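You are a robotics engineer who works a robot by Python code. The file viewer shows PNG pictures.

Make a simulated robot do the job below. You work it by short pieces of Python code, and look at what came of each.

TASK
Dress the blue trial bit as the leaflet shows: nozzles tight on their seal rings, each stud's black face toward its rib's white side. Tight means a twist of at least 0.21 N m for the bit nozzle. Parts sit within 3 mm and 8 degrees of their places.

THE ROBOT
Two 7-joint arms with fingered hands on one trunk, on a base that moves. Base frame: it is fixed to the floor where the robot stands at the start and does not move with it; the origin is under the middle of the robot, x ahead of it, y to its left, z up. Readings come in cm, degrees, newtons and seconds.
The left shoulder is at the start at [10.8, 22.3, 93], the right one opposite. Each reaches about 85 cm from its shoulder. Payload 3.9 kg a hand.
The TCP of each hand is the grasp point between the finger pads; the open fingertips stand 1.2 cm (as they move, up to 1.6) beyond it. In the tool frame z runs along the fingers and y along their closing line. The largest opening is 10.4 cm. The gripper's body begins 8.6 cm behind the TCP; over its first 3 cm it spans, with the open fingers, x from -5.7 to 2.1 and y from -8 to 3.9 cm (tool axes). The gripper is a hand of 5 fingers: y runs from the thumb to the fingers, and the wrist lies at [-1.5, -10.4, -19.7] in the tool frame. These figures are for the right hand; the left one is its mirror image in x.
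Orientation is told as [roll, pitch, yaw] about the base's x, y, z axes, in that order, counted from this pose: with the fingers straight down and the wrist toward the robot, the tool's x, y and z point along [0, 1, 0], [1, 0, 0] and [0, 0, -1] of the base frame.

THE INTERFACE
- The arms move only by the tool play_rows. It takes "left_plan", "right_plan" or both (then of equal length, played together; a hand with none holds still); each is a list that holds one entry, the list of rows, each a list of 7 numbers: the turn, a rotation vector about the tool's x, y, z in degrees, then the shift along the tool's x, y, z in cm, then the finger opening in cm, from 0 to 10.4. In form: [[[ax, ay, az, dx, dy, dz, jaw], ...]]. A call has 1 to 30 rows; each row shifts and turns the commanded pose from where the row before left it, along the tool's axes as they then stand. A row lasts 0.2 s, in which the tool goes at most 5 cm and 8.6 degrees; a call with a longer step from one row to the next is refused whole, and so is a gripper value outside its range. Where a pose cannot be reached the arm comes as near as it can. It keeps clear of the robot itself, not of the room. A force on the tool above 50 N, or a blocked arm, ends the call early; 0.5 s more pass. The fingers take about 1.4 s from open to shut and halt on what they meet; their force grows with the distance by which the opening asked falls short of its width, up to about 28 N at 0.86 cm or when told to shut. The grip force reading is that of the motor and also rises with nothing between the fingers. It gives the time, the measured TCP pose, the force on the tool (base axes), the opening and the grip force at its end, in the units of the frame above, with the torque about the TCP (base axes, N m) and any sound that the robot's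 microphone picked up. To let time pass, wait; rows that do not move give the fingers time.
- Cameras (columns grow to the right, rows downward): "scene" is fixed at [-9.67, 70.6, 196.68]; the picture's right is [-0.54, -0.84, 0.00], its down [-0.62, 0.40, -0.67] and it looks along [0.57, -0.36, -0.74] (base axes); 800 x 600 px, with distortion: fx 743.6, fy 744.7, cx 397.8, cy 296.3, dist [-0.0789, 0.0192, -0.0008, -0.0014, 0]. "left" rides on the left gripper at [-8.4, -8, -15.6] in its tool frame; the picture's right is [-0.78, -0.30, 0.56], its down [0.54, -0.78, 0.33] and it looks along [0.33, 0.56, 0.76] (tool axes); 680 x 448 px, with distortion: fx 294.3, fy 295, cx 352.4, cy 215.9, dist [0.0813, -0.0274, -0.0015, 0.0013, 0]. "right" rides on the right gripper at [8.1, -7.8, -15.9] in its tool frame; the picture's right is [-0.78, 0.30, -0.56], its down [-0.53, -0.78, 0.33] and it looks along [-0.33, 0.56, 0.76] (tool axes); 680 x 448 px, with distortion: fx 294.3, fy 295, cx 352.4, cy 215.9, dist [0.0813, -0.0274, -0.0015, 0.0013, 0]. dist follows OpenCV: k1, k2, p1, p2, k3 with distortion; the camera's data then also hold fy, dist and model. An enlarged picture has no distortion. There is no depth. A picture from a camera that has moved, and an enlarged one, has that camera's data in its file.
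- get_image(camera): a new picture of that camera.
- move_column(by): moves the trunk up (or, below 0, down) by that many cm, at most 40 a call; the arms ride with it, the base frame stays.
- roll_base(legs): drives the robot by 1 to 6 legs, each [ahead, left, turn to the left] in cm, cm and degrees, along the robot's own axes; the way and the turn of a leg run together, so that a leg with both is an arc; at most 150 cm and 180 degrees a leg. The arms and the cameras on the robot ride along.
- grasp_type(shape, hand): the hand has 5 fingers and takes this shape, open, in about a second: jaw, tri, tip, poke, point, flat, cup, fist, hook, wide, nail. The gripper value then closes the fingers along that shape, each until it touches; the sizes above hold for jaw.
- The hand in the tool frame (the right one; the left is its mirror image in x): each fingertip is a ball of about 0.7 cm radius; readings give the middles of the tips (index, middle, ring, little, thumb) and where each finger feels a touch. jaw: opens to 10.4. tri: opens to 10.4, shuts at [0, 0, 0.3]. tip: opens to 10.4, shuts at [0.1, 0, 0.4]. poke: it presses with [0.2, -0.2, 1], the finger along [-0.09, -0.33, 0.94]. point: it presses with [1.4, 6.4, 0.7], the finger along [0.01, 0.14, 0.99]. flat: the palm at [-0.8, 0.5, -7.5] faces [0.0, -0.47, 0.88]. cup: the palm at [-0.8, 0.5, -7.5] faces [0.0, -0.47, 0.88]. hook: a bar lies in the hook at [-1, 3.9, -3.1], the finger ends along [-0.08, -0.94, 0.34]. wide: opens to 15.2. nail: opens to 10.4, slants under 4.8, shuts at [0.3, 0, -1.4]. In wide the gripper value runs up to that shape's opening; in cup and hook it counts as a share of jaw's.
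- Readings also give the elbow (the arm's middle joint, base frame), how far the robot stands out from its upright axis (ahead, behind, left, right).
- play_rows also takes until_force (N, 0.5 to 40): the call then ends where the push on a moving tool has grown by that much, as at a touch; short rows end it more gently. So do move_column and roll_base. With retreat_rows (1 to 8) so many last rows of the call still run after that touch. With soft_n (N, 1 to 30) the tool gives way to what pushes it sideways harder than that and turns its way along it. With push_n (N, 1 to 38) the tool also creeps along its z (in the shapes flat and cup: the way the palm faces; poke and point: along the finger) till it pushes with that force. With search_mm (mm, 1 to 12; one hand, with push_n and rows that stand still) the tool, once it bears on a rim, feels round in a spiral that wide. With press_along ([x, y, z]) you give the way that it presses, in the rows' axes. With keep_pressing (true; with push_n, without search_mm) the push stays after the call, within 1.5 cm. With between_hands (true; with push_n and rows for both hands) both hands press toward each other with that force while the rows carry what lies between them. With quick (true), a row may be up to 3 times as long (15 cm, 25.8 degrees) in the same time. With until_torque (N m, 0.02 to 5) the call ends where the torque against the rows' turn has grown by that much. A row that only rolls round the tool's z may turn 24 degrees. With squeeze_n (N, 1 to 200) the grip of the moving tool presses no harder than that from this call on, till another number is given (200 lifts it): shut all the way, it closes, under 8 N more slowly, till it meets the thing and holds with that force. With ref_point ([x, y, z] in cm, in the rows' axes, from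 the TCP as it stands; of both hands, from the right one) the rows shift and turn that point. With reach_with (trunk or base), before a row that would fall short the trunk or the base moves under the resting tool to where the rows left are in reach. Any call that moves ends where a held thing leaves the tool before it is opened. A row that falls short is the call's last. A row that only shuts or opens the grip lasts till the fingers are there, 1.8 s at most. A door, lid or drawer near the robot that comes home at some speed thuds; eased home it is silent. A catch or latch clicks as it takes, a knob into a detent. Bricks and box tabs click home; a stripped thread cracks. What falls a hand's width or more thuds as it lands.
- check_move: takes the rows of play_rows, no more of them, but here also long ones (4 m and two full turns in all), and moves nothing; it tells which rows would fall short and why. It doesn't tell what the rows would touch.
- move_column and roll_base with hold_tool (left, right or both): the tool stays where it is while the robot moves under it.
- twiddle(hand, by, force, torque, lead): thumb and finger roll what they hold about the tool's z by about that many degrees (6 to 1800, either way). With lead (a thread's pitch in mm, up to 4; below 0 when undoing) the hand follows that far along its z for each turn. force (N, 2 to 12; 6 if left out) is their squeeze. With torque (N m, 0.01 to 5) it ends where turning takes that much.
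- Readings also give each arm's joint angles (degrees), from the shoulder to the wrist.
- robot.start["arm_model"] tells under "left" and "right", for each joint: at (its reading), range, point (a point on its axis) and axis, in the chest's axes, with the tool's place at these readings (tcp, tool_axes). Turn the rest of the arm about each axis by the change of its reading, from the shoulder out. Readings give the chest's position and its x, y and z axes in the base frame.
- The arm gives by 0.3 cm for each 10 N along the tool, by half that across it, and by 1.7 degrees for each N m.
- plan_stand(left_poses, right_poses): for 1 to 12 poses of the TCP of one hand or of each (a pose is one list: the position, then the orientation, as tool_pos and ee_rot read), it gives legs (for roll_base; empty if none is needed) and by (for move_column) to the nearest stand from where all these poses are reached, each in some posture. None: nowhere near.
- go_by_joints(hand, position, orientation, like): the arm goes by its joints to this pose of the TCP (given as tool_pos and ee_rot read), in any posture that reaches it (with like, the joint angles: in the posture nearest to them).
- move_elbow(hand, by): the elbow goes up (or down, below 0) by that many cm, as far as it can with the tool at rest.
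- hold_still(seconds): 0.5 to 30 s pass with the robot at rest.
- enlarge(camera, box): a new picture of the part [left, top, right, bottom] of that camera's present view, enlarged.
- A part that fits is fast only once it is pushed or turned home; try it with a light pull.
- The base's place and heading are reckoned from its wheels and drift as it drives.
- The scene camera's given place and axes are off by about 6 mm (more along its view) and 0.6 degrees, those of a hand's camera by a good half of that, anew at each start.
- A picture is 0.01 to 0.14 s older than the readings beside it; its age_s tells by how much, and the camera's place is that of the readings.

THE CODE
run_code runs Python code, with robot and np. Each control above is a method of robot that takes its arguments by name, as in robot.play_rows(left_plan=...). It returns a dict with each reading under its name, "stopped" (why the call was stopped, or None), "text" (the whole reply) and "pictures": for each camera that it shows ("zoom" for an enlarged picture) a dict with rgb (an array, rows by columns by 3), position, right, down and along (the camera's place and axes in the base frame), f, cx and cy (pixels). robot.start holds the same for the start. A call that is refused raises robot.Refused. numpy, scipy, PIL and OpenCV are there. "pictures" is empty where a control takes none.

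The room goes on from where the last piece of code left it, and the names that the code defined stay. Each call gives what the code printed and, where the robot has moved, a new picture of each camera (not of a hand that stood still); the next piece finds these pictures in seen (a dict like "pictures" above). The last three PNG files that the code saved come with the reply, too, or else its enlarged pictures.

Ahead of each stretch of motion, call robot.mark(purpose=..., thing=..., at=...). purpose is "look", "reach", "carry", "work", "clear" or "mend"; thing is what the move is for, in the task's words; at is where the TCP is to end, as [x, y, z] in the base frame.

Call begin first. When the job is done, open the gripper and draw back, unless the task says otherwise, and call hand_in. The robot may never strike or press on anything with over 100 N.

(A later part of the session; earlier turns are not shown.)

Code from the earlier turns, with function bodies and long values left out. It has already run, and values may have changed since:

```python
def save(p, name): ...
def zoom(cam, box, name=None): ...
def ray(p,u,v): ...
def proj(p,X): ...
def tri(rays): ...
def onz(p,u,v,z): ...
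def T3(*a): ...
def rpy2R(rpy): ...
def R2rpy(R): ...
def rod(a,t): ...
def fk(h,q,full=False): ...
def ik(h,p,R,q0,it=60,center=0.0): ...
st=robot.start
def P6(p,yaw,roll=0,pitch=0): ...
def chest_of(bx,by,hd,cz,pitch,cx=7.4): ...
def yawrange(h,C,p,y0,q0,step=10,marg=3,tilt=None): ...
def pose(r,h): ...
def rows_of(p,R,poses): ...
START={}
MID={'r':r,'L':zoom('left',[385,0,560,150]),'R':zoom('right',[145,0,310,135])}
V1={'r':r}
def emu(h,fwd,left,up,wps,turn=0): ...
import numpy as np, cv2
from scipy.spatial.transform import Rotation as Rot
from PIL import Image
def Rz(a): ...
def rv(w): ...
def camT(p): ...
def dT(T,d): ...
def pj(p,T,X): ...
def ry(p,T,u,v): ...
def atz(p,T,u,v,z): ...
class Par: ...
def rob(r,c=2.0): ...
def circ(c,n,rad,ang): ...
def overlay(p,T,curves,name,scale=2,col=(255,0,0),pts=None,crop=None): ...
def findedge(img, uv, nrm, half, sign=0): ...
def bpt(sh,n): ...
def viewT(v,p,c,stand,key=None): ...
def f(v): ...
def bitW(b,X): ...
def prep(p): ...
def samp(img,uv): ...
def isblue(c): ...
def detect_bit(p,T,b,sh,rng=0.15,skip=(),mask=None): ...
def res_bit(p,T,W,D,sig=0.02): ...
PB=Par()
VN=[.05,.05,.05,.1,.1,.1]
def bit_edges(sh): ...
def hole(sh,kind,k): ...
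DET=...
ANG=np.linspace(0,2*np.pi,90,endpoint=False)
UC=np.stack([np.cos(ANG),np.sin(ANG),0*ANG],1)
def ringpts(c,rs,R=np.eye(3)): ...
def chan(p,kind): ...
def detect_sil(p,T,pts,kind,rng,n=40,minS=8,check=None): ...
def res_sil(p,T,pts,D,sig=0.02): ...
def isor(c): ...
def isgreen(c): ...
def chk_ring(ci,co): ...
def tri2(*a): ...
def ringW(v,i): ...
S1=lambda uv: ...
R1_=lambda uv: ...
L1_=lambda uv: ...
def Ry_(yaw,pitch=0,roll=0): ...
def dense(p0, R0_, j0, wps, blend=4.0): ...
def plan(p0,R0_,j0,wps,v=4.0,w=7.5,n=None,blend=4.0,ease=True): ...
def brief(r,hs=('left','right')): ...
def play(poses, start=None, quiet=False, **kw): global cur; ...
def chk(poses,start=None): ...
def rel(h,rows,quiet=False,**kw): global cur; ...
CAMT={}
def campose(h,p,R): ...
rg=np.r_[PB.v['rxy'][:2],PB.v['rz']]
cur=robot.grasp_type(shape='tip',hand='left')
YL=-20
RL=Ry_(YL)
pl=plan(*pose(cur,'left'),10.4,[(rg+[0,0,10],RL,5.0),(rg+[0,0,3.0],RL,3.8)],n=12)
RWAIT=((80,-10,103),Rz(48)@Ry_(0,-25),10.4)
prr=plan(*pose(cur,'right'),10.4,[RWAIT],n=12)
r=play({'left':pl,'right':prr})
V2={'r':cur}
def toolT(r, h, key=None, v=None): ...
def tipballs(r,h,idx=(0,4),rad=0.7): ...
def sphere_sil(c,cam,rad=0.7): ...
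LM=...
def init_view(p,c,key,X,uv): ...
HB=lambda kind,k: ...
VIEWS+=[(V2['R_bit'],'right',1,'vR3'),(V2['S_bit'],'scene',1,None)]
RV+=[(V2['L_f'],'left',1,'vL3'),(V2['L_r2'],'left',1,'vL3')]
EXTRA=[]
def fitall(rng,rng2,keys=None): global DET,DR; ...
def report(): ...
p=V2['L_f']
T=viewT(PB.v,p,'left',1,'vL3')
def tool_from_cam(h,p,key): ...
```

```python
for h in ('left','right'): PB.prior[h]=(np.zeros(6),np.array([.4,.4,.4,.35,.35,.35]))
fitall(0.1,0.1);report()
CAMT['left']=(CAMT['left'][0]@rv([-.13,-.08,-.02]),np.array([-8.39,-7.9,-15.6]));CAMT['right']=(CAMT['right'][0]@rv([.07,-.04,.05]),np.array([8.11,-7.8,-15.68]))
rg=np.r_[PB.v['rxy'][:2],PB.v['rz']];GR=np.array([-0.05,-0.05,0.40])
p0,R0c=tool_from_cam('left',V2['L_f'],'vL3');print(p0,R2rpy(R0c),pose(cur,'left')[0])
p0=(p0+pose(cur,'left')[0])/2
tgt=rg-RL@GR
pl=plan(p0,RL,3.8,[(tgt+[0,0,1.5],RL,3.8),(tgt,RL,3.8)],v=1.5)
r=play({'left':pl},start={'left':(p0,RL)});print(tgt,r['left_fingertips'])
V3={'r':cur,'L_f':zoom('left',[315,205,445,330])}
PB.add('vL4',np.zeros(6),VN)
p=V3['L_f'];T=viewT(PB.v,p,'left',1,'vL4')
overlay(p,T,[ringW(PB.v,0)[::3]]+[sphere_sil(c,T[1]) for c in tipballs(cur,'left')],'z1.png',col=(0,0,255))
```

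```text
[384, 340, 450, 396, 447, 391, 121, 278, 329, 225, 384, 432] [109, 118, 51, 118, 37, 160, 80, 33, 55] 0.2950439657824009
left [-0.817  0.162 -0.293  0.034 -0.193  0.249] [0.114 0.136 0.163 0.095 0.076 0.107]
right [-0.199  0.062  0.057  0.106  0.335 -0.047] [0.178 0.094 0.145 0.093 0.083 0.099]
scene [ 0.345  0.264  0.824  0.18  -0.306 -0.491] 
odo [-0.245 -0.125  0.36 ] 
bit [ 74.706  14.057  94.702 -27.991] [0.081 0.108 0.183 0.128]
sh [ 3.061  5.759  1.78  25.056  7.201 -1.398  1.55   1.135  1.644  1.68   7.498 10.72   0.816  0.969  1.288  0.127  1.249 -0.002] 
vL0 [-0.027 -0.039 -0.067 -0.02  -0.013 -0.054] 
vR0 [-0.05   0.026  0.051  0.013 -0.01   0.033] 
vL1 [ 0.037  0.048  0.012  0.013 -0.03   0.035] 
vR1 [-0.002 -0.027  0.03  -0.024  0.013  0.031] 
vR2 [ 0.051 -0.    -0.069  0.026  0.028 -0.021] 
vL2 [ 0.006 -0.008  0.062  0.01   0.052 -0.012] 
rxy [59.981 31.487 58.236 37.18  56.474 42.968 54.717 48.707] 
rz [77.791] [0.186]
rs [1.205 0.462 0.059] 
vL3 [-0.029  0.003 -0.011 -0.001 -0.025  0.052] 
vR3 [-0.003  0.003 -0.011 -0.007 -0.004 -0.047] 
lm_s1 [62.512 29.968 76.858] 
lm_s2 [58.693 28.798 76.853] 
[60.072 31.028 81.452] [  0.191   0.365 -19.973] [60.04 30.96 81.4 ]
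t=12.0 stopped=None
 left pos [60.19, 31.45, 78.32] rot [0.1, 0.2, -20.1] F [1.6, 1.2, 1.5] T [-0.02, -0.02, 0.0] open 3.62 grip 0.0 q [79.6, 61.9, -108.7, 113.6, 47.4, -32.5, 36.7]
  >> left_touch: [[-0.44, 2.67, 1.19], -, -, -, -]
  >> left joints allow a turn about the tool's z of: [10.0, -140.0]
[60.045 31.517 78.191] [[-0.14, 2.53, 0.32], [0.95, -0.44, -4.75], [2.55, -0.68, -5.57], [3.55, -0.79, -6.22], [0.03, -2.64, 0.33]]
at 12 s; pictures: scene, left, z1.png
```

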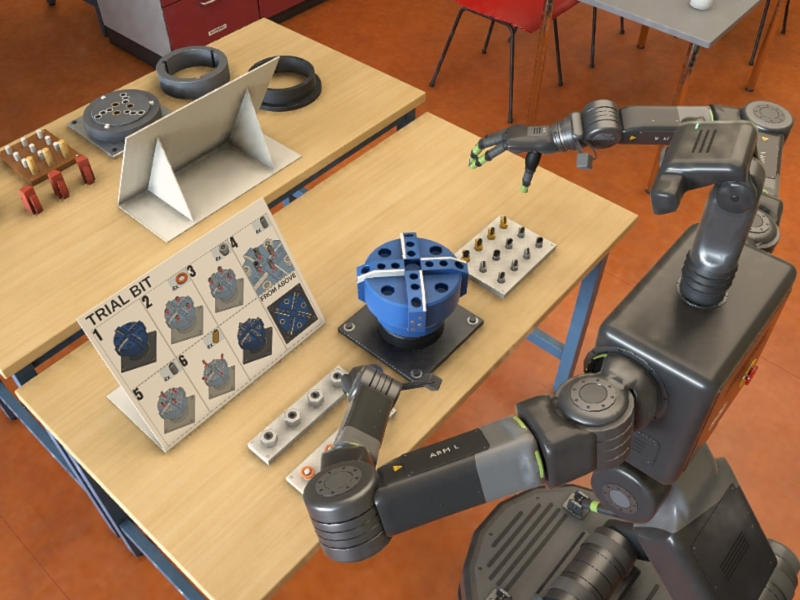

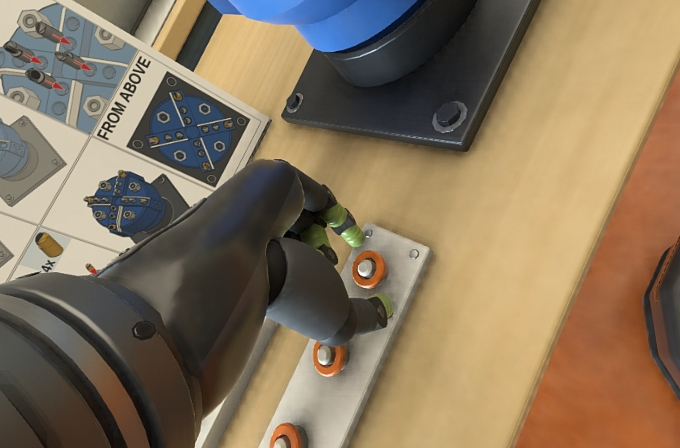

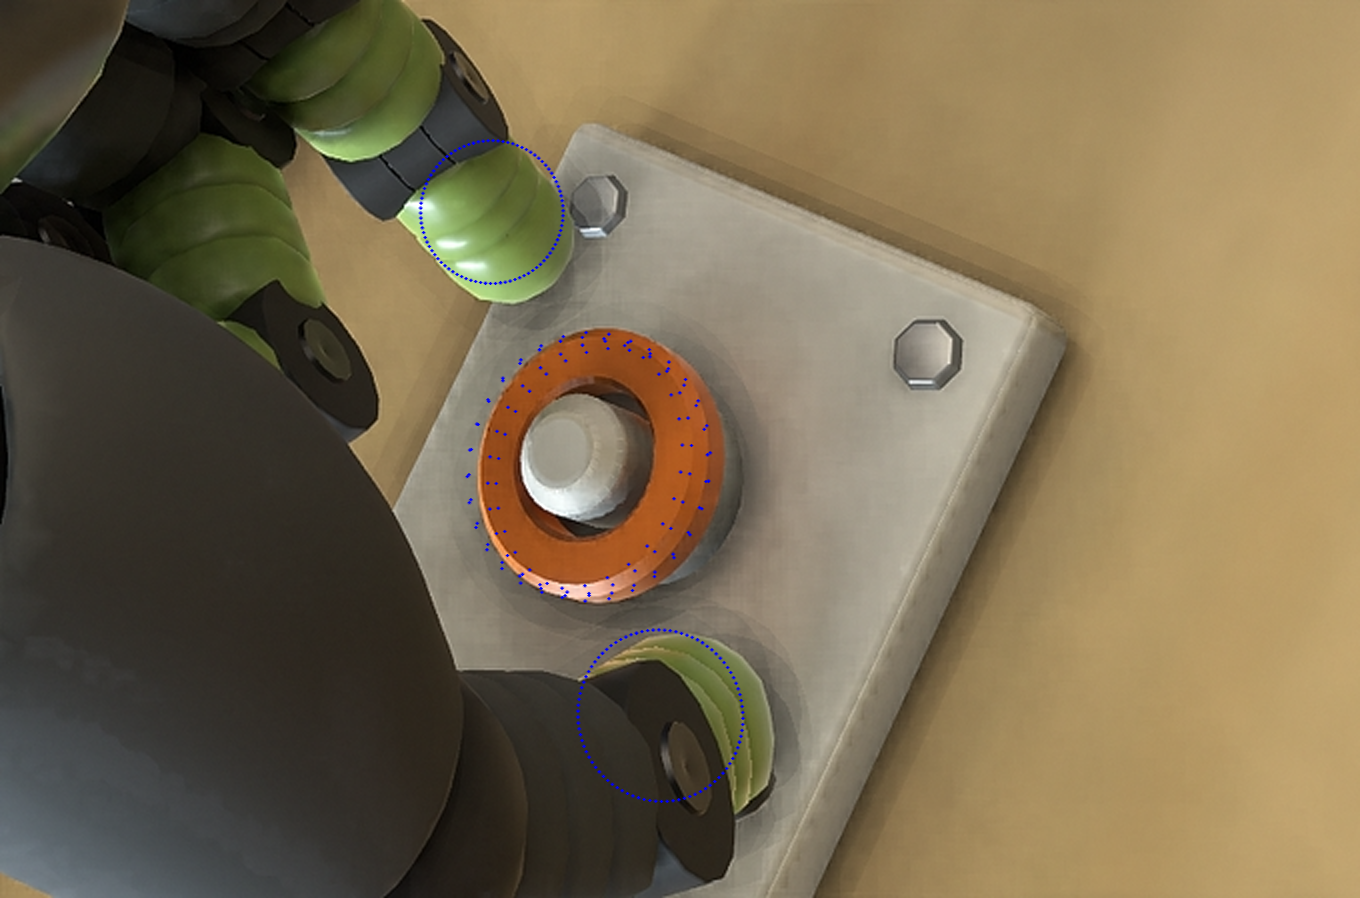

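```python
LM['s1'].append((V3['L_f'],'left',1,'vL4',(298,102.5)));LM['s2'].append((V3['L_f'],'left',1,'vL4',(462,176.5)))
init_view(V3['L_f'],'left','vL4',np.array([PB.v['lm_s1'],PB.v['lm_s2']]),np.array([(298,102.5),(462,176.5)]))
RV+=[(V3['L_f'],'left',1,'vL4')]
fitall(0.1,0.12);print(PB.v['left'],PB.v['vL4'],PB.v['rz'],PB.v['lm_s1'],PB.v['rxy'][:2])
def camInTool(h,v=None): return dT(CAMT[h],(v or PB.v)[h])
pt,Rt=tool_from_cam('left',V3['L_f'],'vL4');print('tool',pt,R2rpy(Rt))
print('ring in tool',Rt.T@(np.r_[PB.v['rxy'][:2],PB.v['rz']]-pt),'screw in tool',Rt.T@(PB.v['lm_s1']-pt))
T=camInTool('left')
pa=zoom('left',[320,205,390,255]);pb=zoom('left',[345,285,415,335])
ims=[overlay(q,T,[sphere_sil(np.array(cur['left_fingertips'][i]),T[1]) for i in (0,4)],None,scale=1,col=(0,0,255)) for q in (pa,pb)]
Image.fromarray(np.hstack(ims)).save('z1.png')
# the open jaw at the start
ims=[]
for h in ('left','right'):
    T=camInTool(h);q=dict(st['pictures'][h]);im=cv2.resize(np.asarray(q['rgb']).astype(np.uint8),None,fx=5,fy=5,interpolation=cv2.INTER_CUBIC)
    q.update(position=T[1],right=T[0][:,0],down=T[0][:,1],along=T[0][:,2])
    for c in st[h+'_fingertips']:
        for u in (proj(q,sphere_sil(np.array(c),T[1]))+.5)*5-.5: cv2.circle(im,(int(round(u[0])),int(round(u[1]))),1,(0,0,255),-1)
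    ims.append(im[160*5:400*5,290*5:430*5])
Image.fromarray(np.hstack(ims)).save('z2.png')
```

```text
[384, 340, 450, 395, 447, 391, 122, 278, 329, 225, 385, 432] [109, 118, 52, 117, 38, 160, 80, 33, 57, 38] 0.30206990916367615
[-0.836  0.225 -0.319  0.028 -0.196  0.239] [-0.044  0.009 -0.003 -0.014 -0.06   0.004] [77.734] [62.458 29.988 76.796] [59.925 31.505]
tool [60.018 31.502 78.272] [  0.313   0.281 -20.111]
ring in tool [-0.032 -0.085  0.538] screw in tool [-0.591  2.819  1.458]
at 12 s; pictures: z1.png, z2.png
```

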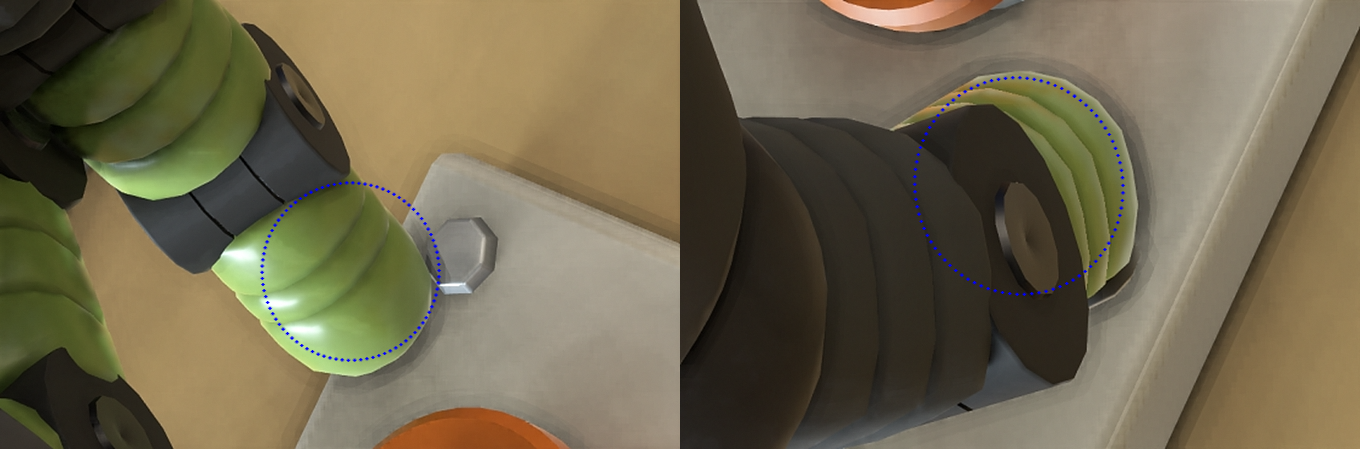

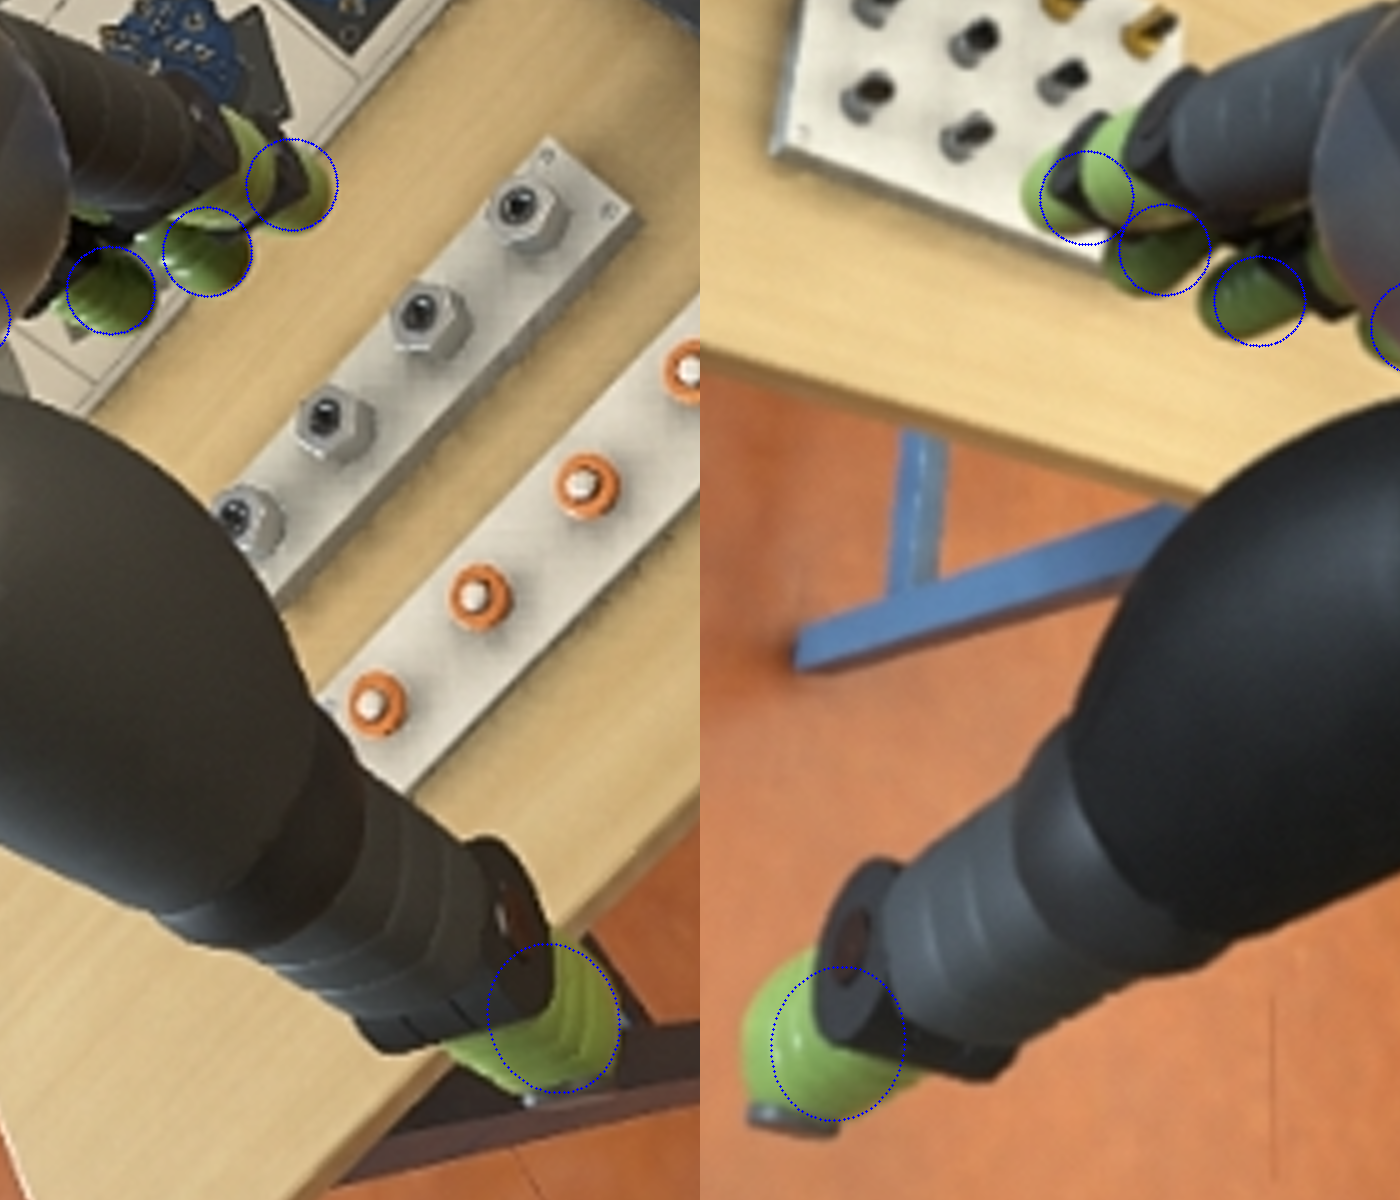

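```python
r=rel('left',[[0,0,0,0,0,0,0]],squeeze_n=6);print(r['left_fingertips'])
V4={'r':cur,'L_f':zoom('left',[315,205,445,330])};p=V4['L_f'];T=camInTool('left')
overlay(p,T,[sphere_sil(np.array(cur['left_fingertips'][i]),T[1]) for i in (0,4)],'z1.png',col=(0,0,255))
```

```text
t=13.1 stopped=None
 left pos [60.17, 31.37, 78.35] rot [0.1, 0.2, -20.1] F [-0.6, -0.1, 2.3] T [-0.02, -0.01, 0.01] open 1.82 grip 5.8 q [79.6, 62.0, -108.6, 113.7, 47.4, -32.5, 36.7]
  >> left_mean force: [0.04, -0.24, 1.57]
  >> left_touch: [[-0.12, 1.49, 0.72], -, -, -, [-0.04, -1.21, 0.28]]
  >> right_mean force: [-0.04, 0.05, 0.05]
  >> left joints allow a turn about the tool's z of: [10.0, -140.0]
[[0.08, 1.6, 0.45], [0.95, -0.44, -4.75], [2.55, -0.68, -5.57], [3.55, -0.79, -6.22], [-0.03, -1.78, 0.3]]
at 13 s; pictures: scene, left, z1.png
```

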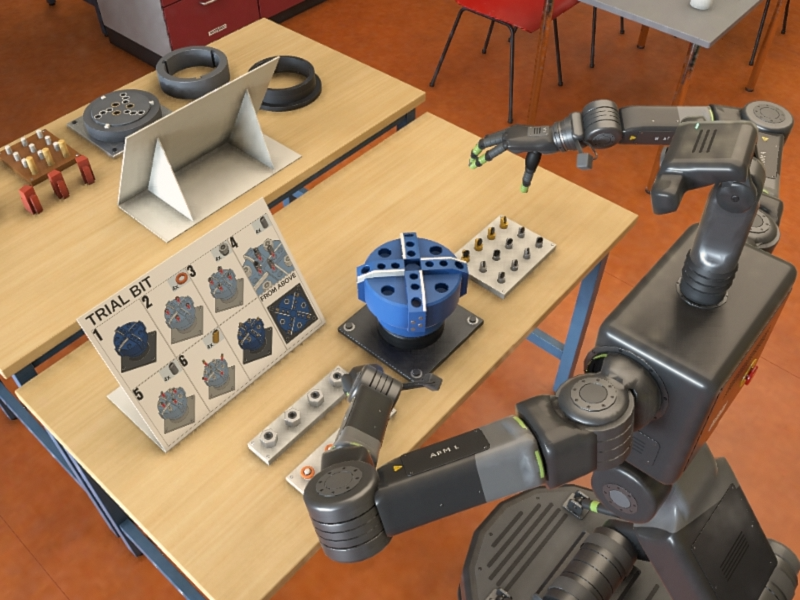

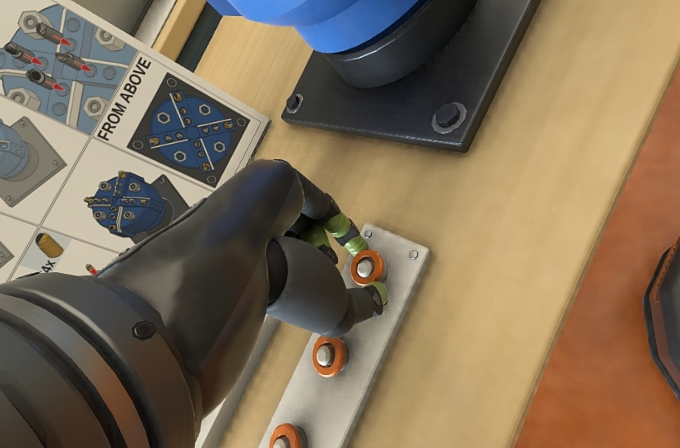

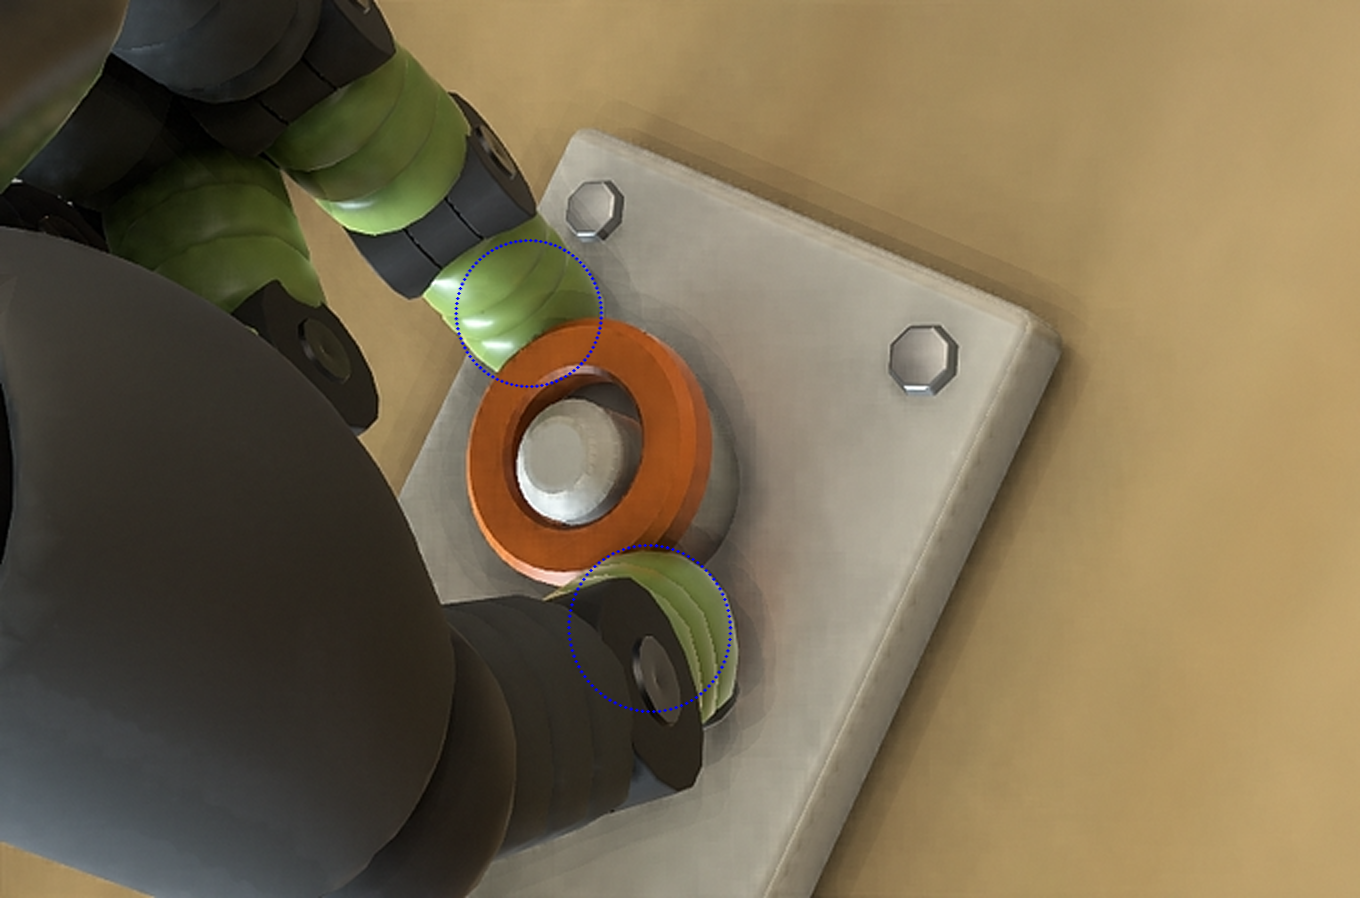

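```python
lib6 = r'''
def tiltR(t): return rv([t[0],t[1],0])
def inner_circles(c,R,rs,ri):
    r,t,ch=rs;Z=np.array([0,0,1.])
    return [(UC*a+Z*b)@R.T+c for a,b in ((ri+ch,t/2),(ri,t/2-ch),(ri,-t/2+ch),(ri+ch,-t/2))]
def inner_sup(p,T,c,R,rs,ri,nr):
    s=[]
    for C in inner_circles(c,R,rs,ri):
        uv,z=pj(p,T,C);s.append((uv@nr.T).max(0))
    return np.array(s),np.median(z)
def detect_inner(p,T,c,R,rs,ri,rng,n=60):
    # edge of the see-through part of the bore
    prep(p);Cs=inner_circles(c,R,rs,ri);UV=[pj(p,T,C)[0] for C in Cs];ppc=p['f']/np.linalg.norm(c-T[1]);out=dict(uv=[],nr=[],j=[])
    for j,uv in enumerate(UV):
        tn=np.roll(uv,-1,0)-np.roll(uv,1,0);tn/=np.linalg.norm(tn,axis=1)[:,None];nr=np.stack([-tn[:,1],tn[:,0]],1);nr*=np.sign(((uv-uv.mean(0))*nr).sum(1))[:,None]
        ins=np.array([all(cv2.pointPolygonTest(U.astype(np.float32),(float(q[0]),float(q[1])),True)>0.01*ppc for k,U in enumerate(UV) if k!=j) for q in uv]);ins[::2]=False
        if not ins.any(): continue
        q=uv[ins];nn=nr[ins];o,s,ok=findedge(chan(p,'or'),q,nn,max(2,rng*ppc),1);e=q+o[:,None]*nn
        ok&=(s>5)&isor(samp(p['_c'],e+0.07*ppc*nn))&~isor(samp(p['_c'],e-0.07*ppc*nn))
        out['uv']+=list(e[ok]);out['nr']+=list(nn[ok]);out['j']+=[j]*int(ok.sum())
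    return {k:np.array(x) for k,x in out.items()}
def res_inner(p,T,c,R,rs,ri,D,sig=0.03):
    if len(D['j'])==0: return np.zeros(0)
    s,z=inner_sup(p,T,c,R,rs,ri,D['nr']);return rob((s[D['j'],np.arange(len(D['j']))]-(D['uv']*D['nr']).sum(1))*z/p['f']/sig,1.5)
def fit_ring(views,c0,Rup,rs,ri=0.66,t0=(0,0),csig=1.0,tsig=20,rngs=(0.25,0.15,0.08,0.06),free_shape=False,name=None,inner=True):
    Q=Par();Q.add('c',c0,csig);Q.add('t',t0,tsig);Q.add('ri',[ri],0.1 if free_shape else 1e-3);Q.add('rs',rs,[1e-3,.1,.05] if free_shape else 1e-3)
    for rng in rngs:
        R=Rup@tiltR(Q.v['t']);Ds=[detect_sil(p,T,ringpts(Q.v['c'],Q.v['rs'],R),'or',rng,n=60,minS=5,check=chk_ring) for p,T in views]
        Di=[detect_inner(p,T,Q.v['c'],R,Q.v['rs'],Q.v['ri'][0],rng) for p,T in views]
        def f(v):
            R=Rup@tiltR(v['t']);pts=ringpts(v['c'],v['rs'],R)
            return np.concatenate([res_sil(p,T,pts,D) for (p,T),D in zip(views,Ds)]+([res_inner(p,T,v['c'],R,v['rs'],v['ri'][0],D) for (p,T),D in zip(views,Di)] if inner else []))
        o=Q.solve(f,max_nfev=20)
    R=Rup@tiltR(Q.v['t']);Q.R=R;Q.n=[(len(a['uv']),len(b['uv'])) for a,b in zip(Ds,Di)];Q.rms=np.std(o.fun)
    if name:
        ims=[]
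        for (p,T),D,E in zip(views,Ds,Di):
            u=pj(p,T,Q.v['c'])[0][0];s=p['f']/np.linalg.norm(Q.v['c']-T[1])*2.6;sc=330/s
            M=np.array([[sc,0,330-sc*u[0]],[0,sc,330-sc*u[1]]]);q=dict(rgb=cv2.warpAffine(np.asarray(p['rgb']).astype(np.uint8),M,(660,660),flags=cv2.INTER_CUBIC),f=p['f']*sc,cx=p['cx']*sc+M[0,2],cy=p['cy']*sc+M[1,2])
            pts=[x*sc+M[:,2] for x in list(D['uv'])+list(E['uv'])]
            ims.append(overlay(q,T,[ringpts(Q.v['c'],Q.v['rs'],R)[::3]]+[C[::3] for C in inner_circles(Q.v['c'],R,Q.v['rs'],Q.v['ri'][0])],None,scale=1,col=(0,0,255),pts=pts or None))
        Image.fromarray(np.hstack(ims)).save(name)
    return Q
'''
open('vlib6.py','w').write(lib6);exec(lib6)
UP=np.diag([1.,-1,-1]);T=camInTool('left')
Q0=fit_ring([(V3['L_f'],T)],[-0.03,-0.08,0.54],UP,PB.v['rs'],free_shape=True,tsig=0.3,name='z1.png');print(Q0.v,Q0.n,Q0.rms,Q0.sd)
Q=fit_ring([(V4['L_f'],T)],[-0.03,0,0.3],UP,Q0.v['rs'],Q0.v['ri'][0],name='z2.png');print(Q.v,Q.n,Q.rms,Q.sd)
```

```text
{'c': array([0.112, 0.076, 0.863]), 't': array([-0.035,  0.091]), 'ri': array([0.716]), 'rs': array([1.205, 0.519, 0.033])} [(54, 24)] 0.5057496714293435 {'c': array([0.047, 0.05 , 0.105]), 't': array([0.285, 0.285]), 'ri': array([0.013]), 'rs': array([0.001, 0.073, 0.036])}
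{'c': array([0.204, 0.262, 0.906]), 't': array([-1.219, -0.083]), 'ri': array([0.716]), 'rs': array([1.205, 0.519, 0.033])} [(40, 26)] 0.4935191332503767 {'c': array([0.033, 0.035, 0.073]), 't': array([0.826, 0.891]), 'ri': array([0.001]), 'rs': array([0.001, 0.001, 0.001])}
at 13 s; pictures: z1.png, z2.png
```

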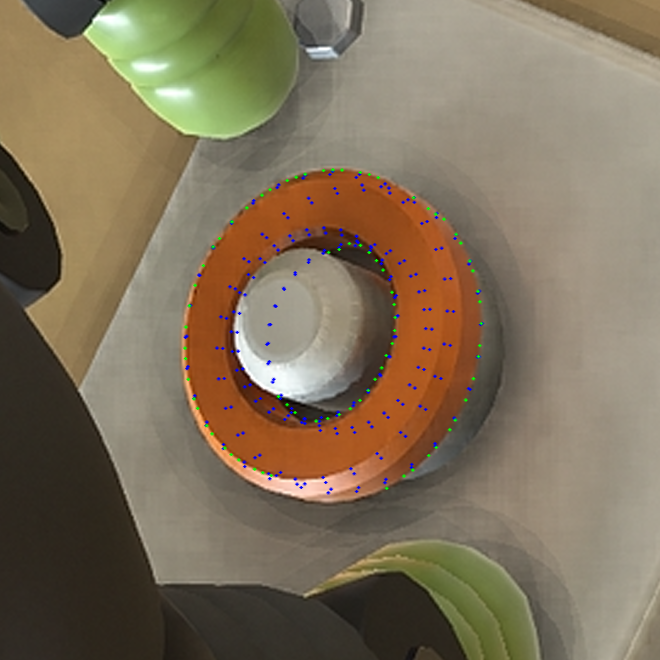

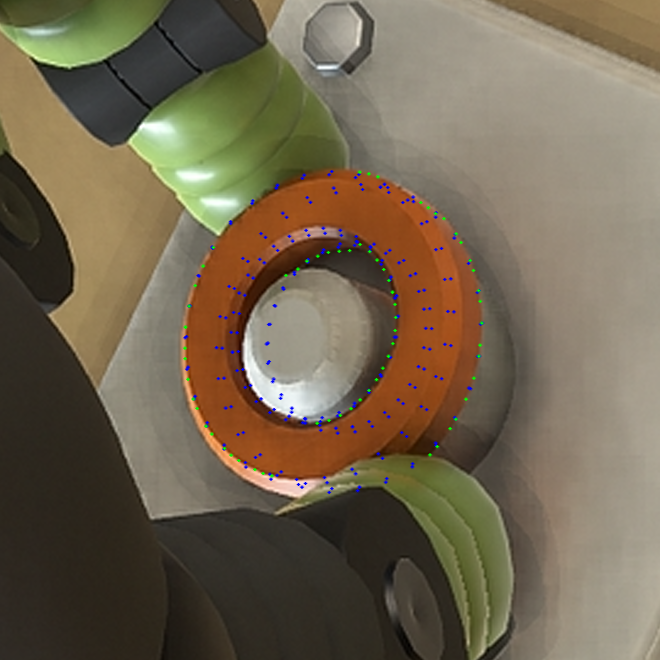

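```python
HB=lambda kind,k: bitW(PB.v['bit'],hole(PB.v['sh'],kind,k)[0])
robot.mark(purpose='carry',thing='first seal ring',at=[float(x) for x in HB('n',3)+[0,0,1.2]])
r=rel('left',[[0,0,0,0,0,-d,0] for d in (0.3,0.7,1.2,1.2,0.6)]);print(r['left_fingertips'])
V5={'r':cur,'L_f':zoom('left',[325,225,415,305])};p=V5['L_f'];T=camInTool('left')
overlay(p,T,[sphere_sil(np.array(cur['left_fingertips'][i]),T[1]) for i in (0,4)],'z1.png',col=(0,0,255))
```

```text
t=14.5 stopped=stopped in row 5 (left hand): the held thing left the tool; the commanded pose is now the measured one
 left pos [60.28, 31.69, 80.31] rot [0.1, 0.3, -20.1] F [0.1, 0.1, 0.1] T [0.0, 0.0, -0.02] open 0.46 grip 0.0 q [82.2, 63.3, -108.0, 115.5, 51.4, -34.6, 34.2]
  >> left joints allow a turn about the tool's z of: [10.0, -140.0]
  >> stopped in row 5 (left hand): the held thing left the tool; the commanded pose is now the measured one
[[-0.14, 0.99, 0.45], [0.84, -0.31, -4.66], [2.55, -0.68, -5.57], [3.72, -0.88, -6.21], [-0.02, -0.94, 0.37]]
at 14 s; pictures: scene, left, z1.png
```

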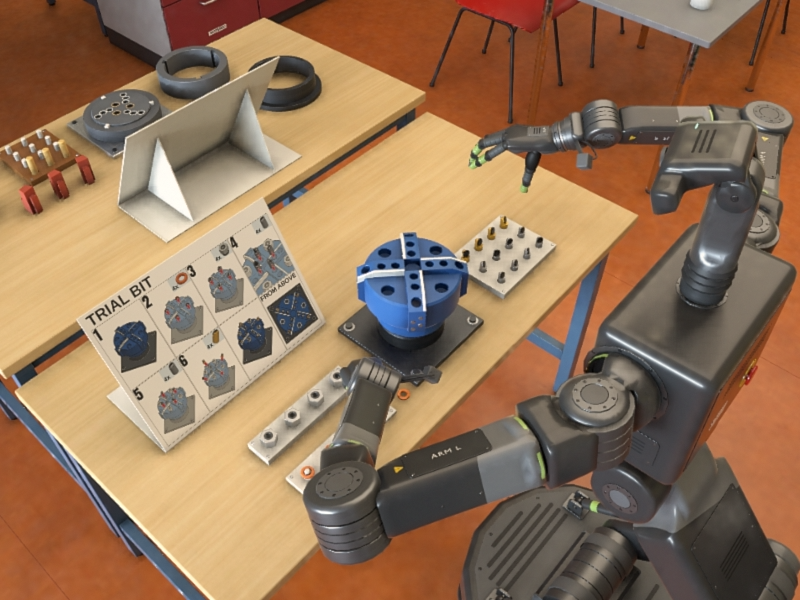

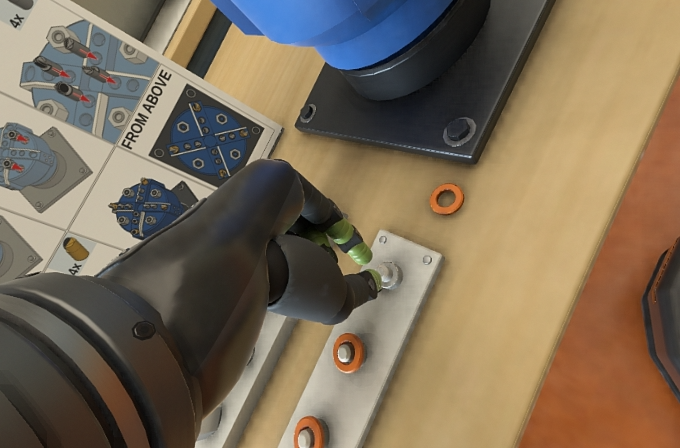

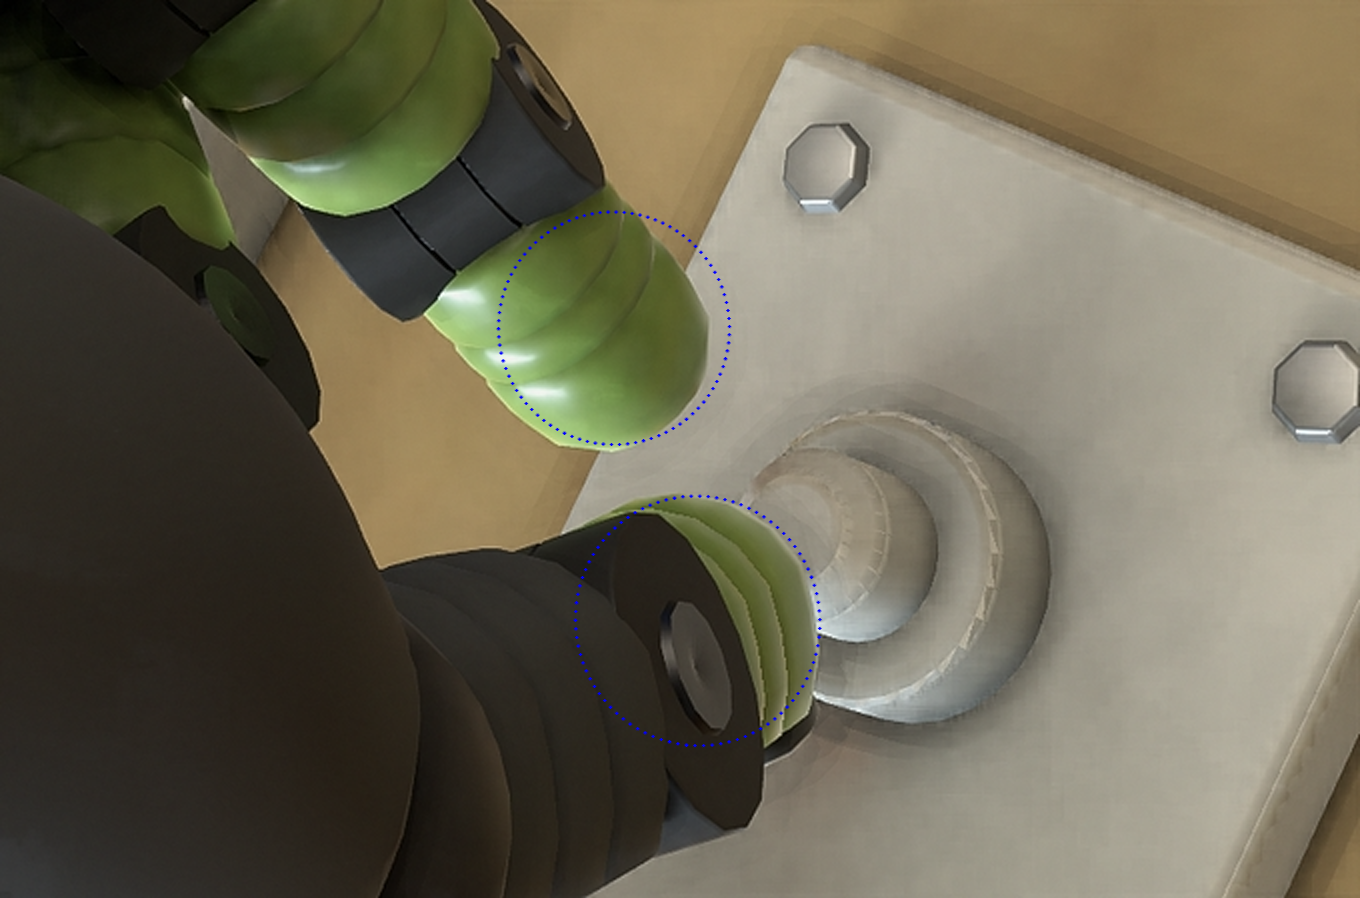

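```python
V5['L_ring']=zoom('left',[390,160,503,235],'z2.png');V5['S_ring']=zoom('scene',[350,350,483,450],'z3.png');V5['L_pl']=zoom('left',[290,70,490,200])
# tray top from its corners
LM['c1']=[(START['S_r1'],'scene',0,None,(640,332)),(START['R_r'],'right',0,'vR0',(234,413)),(V3['L_f'],'left',1,'vL4',(527,162))]
print('corner',tri2(*LM['c1']));del LM['c1']
Tl=camInTool('left');TIPRAY=Tl[0].T@(np.array([0,0,0.35])-Tl[1]);TIPRAY/=TIPRAY[2]
def ex_left(v):
    T=camInTool('left',v);c=T[0].T@(np.array([0,0,0.35])-T[1])
    a=(c[:2]-TIPRAY[:2]*c[2])/0.04
    Tv=viewT(v,V3['L_f'],'left',1,'vL4');s=T[1]+T[0]@(Tv[0].T@(v['lm_s1']-Tv[1]))
    return np.r_[a,(s[2]+0.17-1.22)/0.05]
EXTRA[:]=[ex_left]
for k in PB.v:
    if k[0]=='v': PB.prior[k]=(np.zeros(6),np.array([.08,.08,.08,.12,.12,.12]))
PB.add('vL5',np.zeros(6),[.08,.08,.08,.12,.12,.12])
LM['s1'].append((V5['L_f'],'left',1,'vL5',(411.5,83)));LM['s2'].append((V5['L_f'],'left',1,'vL5',(657,195)))
fitall(0.1,0.1);report();print(ex_left(PB.v))
pt,Rt=tool_from_cam('left',V3['L_f'],'vL4');print('ring in tool',Rt.T@(np.r_[PB.v['rxy'][:2],PB.v['rz']]-pt))
```

```text
corner (array([58.124, 27.903, 76.564]), [np.float64(0.0359847412809437), np.float64(0.10876487811351568), np.float64(0.1423309492319065)])
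[384, 340, 450, 396, 447, 392, 122, 278, 329, 226, 384, 432] [109, 118, 52, 118, 37, 160, 80, 33, 55, 38] 0.29704623921465984
left [-0.867  0.144 -0.613  0.008 -0.193  0.224] [0.046 0.052 0.106 0.102 0.085 0.114]
right [-0.038  0.076 -0.187  0.123  0.312 -0.065] [0.117 0.076 0.112 0.1   0.09  0.107]
scene [ 0.505  0.122  0.617  0.182 -0.308 -0.507] 
odo [-0.24  -0.159  0.333] 
bit [ 74.586  13.954  94.968 -27.974] [0.073 0.08  0.076 0.132]
sh [ 3.061  5.759  1.779 25.055  7.2   -1.398  1.55   1.135  1.644  1.68   7.497 10.72   0.816  0.969  1.287  0.127  1.249 -0.002] 
vL0 [-0.038 -0.048 -0.051 -0.031 -0.026 -0.054] 
vR0 [-0.045  0.063  0.058  0.033 -0.014  0.025] 
vL1 [ 0.043  0.059  0.038  0.025 -0.055  0.022] 
vR1 [-0.005 -0.008  0.032 -0.021  0.022  0.015] 
vR2 [ 0.065  0.038 -0.085  0.003  0.021 -0.021] 
vL2 [-0.007 -0.011  0.079  0.013  0.064  0.012] 
rxy [59.851 31.378 58.105 37.072 56.341 42.858 54.584 48.596] 
rz [78.069] [0.079]
rs [1.204 0.465 0.059] 
vL3 [-0.014 -0.066 -0.008  0.062  0.013  0.051] 
vR3 [-0.017 -0.09  -0.013 -0.     0.008 -0.027] 
lm_s1 [62.37  29.859 77.152] 
lm_s2 [58.567 28.694 77.132] 
vL4 [-0.075 -0.049  0.064  0.04  -0.061  0.   ] 
vL5 [ 0.053  0.065 -0.042 -0.059  0.04  -0.   ] 
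[0.415 0.586 0.873]
ring in tool [-0.182 -0.221  0.191]
at 14 s; pictures: z2.png, z3.png
```

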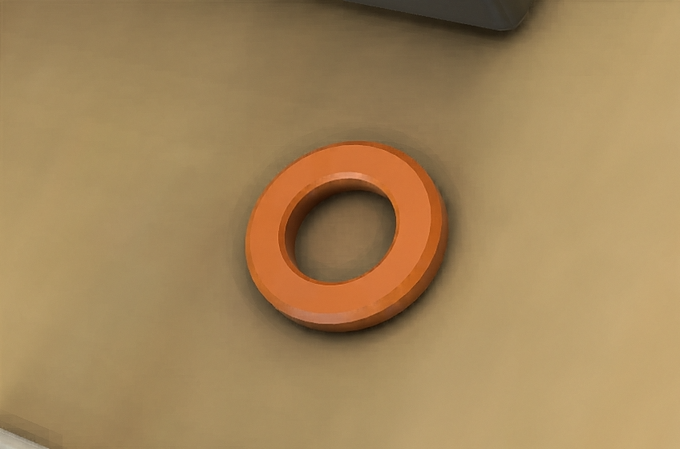

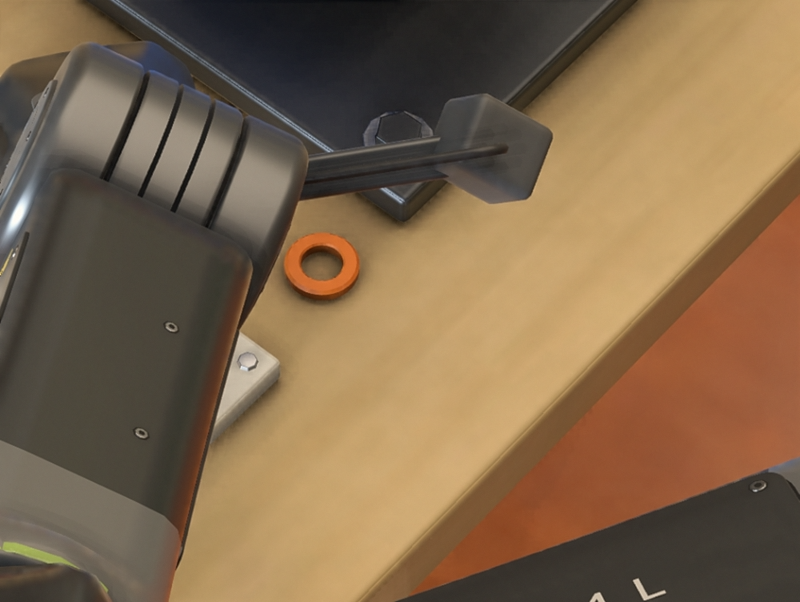

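```python
TS=lambda p:viewT(PB.v,p,'scene',1,None)
TL5=viewT(PB.v,V5['L_ring'],'left',1,'vL5')
c0=tri([ry(V5['L_ring'],TL5,346,236),ry(V5['S_ring'],TS(V5['S_ring']),322,266)]);print(c0)
RS=np.array([1.21,0.54,0.1]);RI=0.68
Q=fit_ring([(V5['L_ring'],TL5),(V5['S_ring'],TS(V5['S_ring']))],c0[0],np.eye(3),RS,RI,tsig=0.05,free_shape=True,name='z1.png');print(Q.v,Q.n,Q.rms)
RF=Q.v['c'].copy()
print('plate corner',atz(V5['S_ring'],TS(V5['S_ring']),402,222,RF[2]-0.27),'tray corner',atz(V5['S_ring'],TS(V5['S_ring']),280,384,RF[2]-0.27))
robot.mark(purpose='mend',thing='first seal ring (fallen on the table)',at=[float(x) for x in RF])
cur=robot.grasp_type(shape='nail',hand='left');print(cur['left_fingertips'],cur['left_opening'])
RN=Ry_(16)
pl=plan(*pose(cur,'left'),10.4,[(pose(cur,'left')[0]+[0,-1.5,1],Ry_(-10),5.5),(RF+[0,0,2.2],RN,3.5)],v=2)
print(chk({'left':pl}));r=play({'left':pl});print(pl[-1][0],r['left_fingertips'])
V6={'r':cur,'L_f':zoom('left',[315,205,445,330])};p=V6['L_f'];T=camInTool('left')
overlay(p,T,[sphere_sil(np.array(cur['left_fingertips'][i]),T[1]) for i in (0,4)],'z2.png',col=(0,0,255))
```

```text
(array([60.841, 24.435, 76.34 ]), [np.float64(0.0011168242679589898), np.float64(0.001116824267955837)])
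{'c': array([60.852, 24.449, 76.365]), 't': array([-0.   ,  0.001]), 'ri': array([0.68]), 'rs': array([1.21 , 0.545, 0.098])} [(60, 40), (60, 39)] 0.3095589284319538
plate corner [61.08  21.165 76.095] tray corner [57.829 27.921 76.095]
[[-0.01, 5.51, 0.32], [0.84, -0.31, -4.66], [2.55, -0.68, -5.57], [3.72, -0.88, -6.21], [-0.05, -5.64, 0.11]] 9.42
every row is in reach
t=18.0 stopped=None
 left pos [61.08, 24.55, 78.5] rot [-0.1, -0.1, 15.7] F [0.7, 0.2, -0.4] T [-0.03, -0.01, 0.0] open 3.51 grip 0.0 q [68.1, 46.2, -97.7, 121.7, 23.5, -73.9, 88.8]
  >> left joints allow a turn about the tool's z of: [60.0, -90.0]
[60.852 24.449 78.565] [[-0.3, 2.45, -1.28], [0.88, -0.38, -4.7], [2.55, -0.68, -5.57], [3.59, -0.87, -6.23], [-0.15, -2.51, -1.47]]
at 18 s; pictures: scene, left, z1.png, z2.png
```

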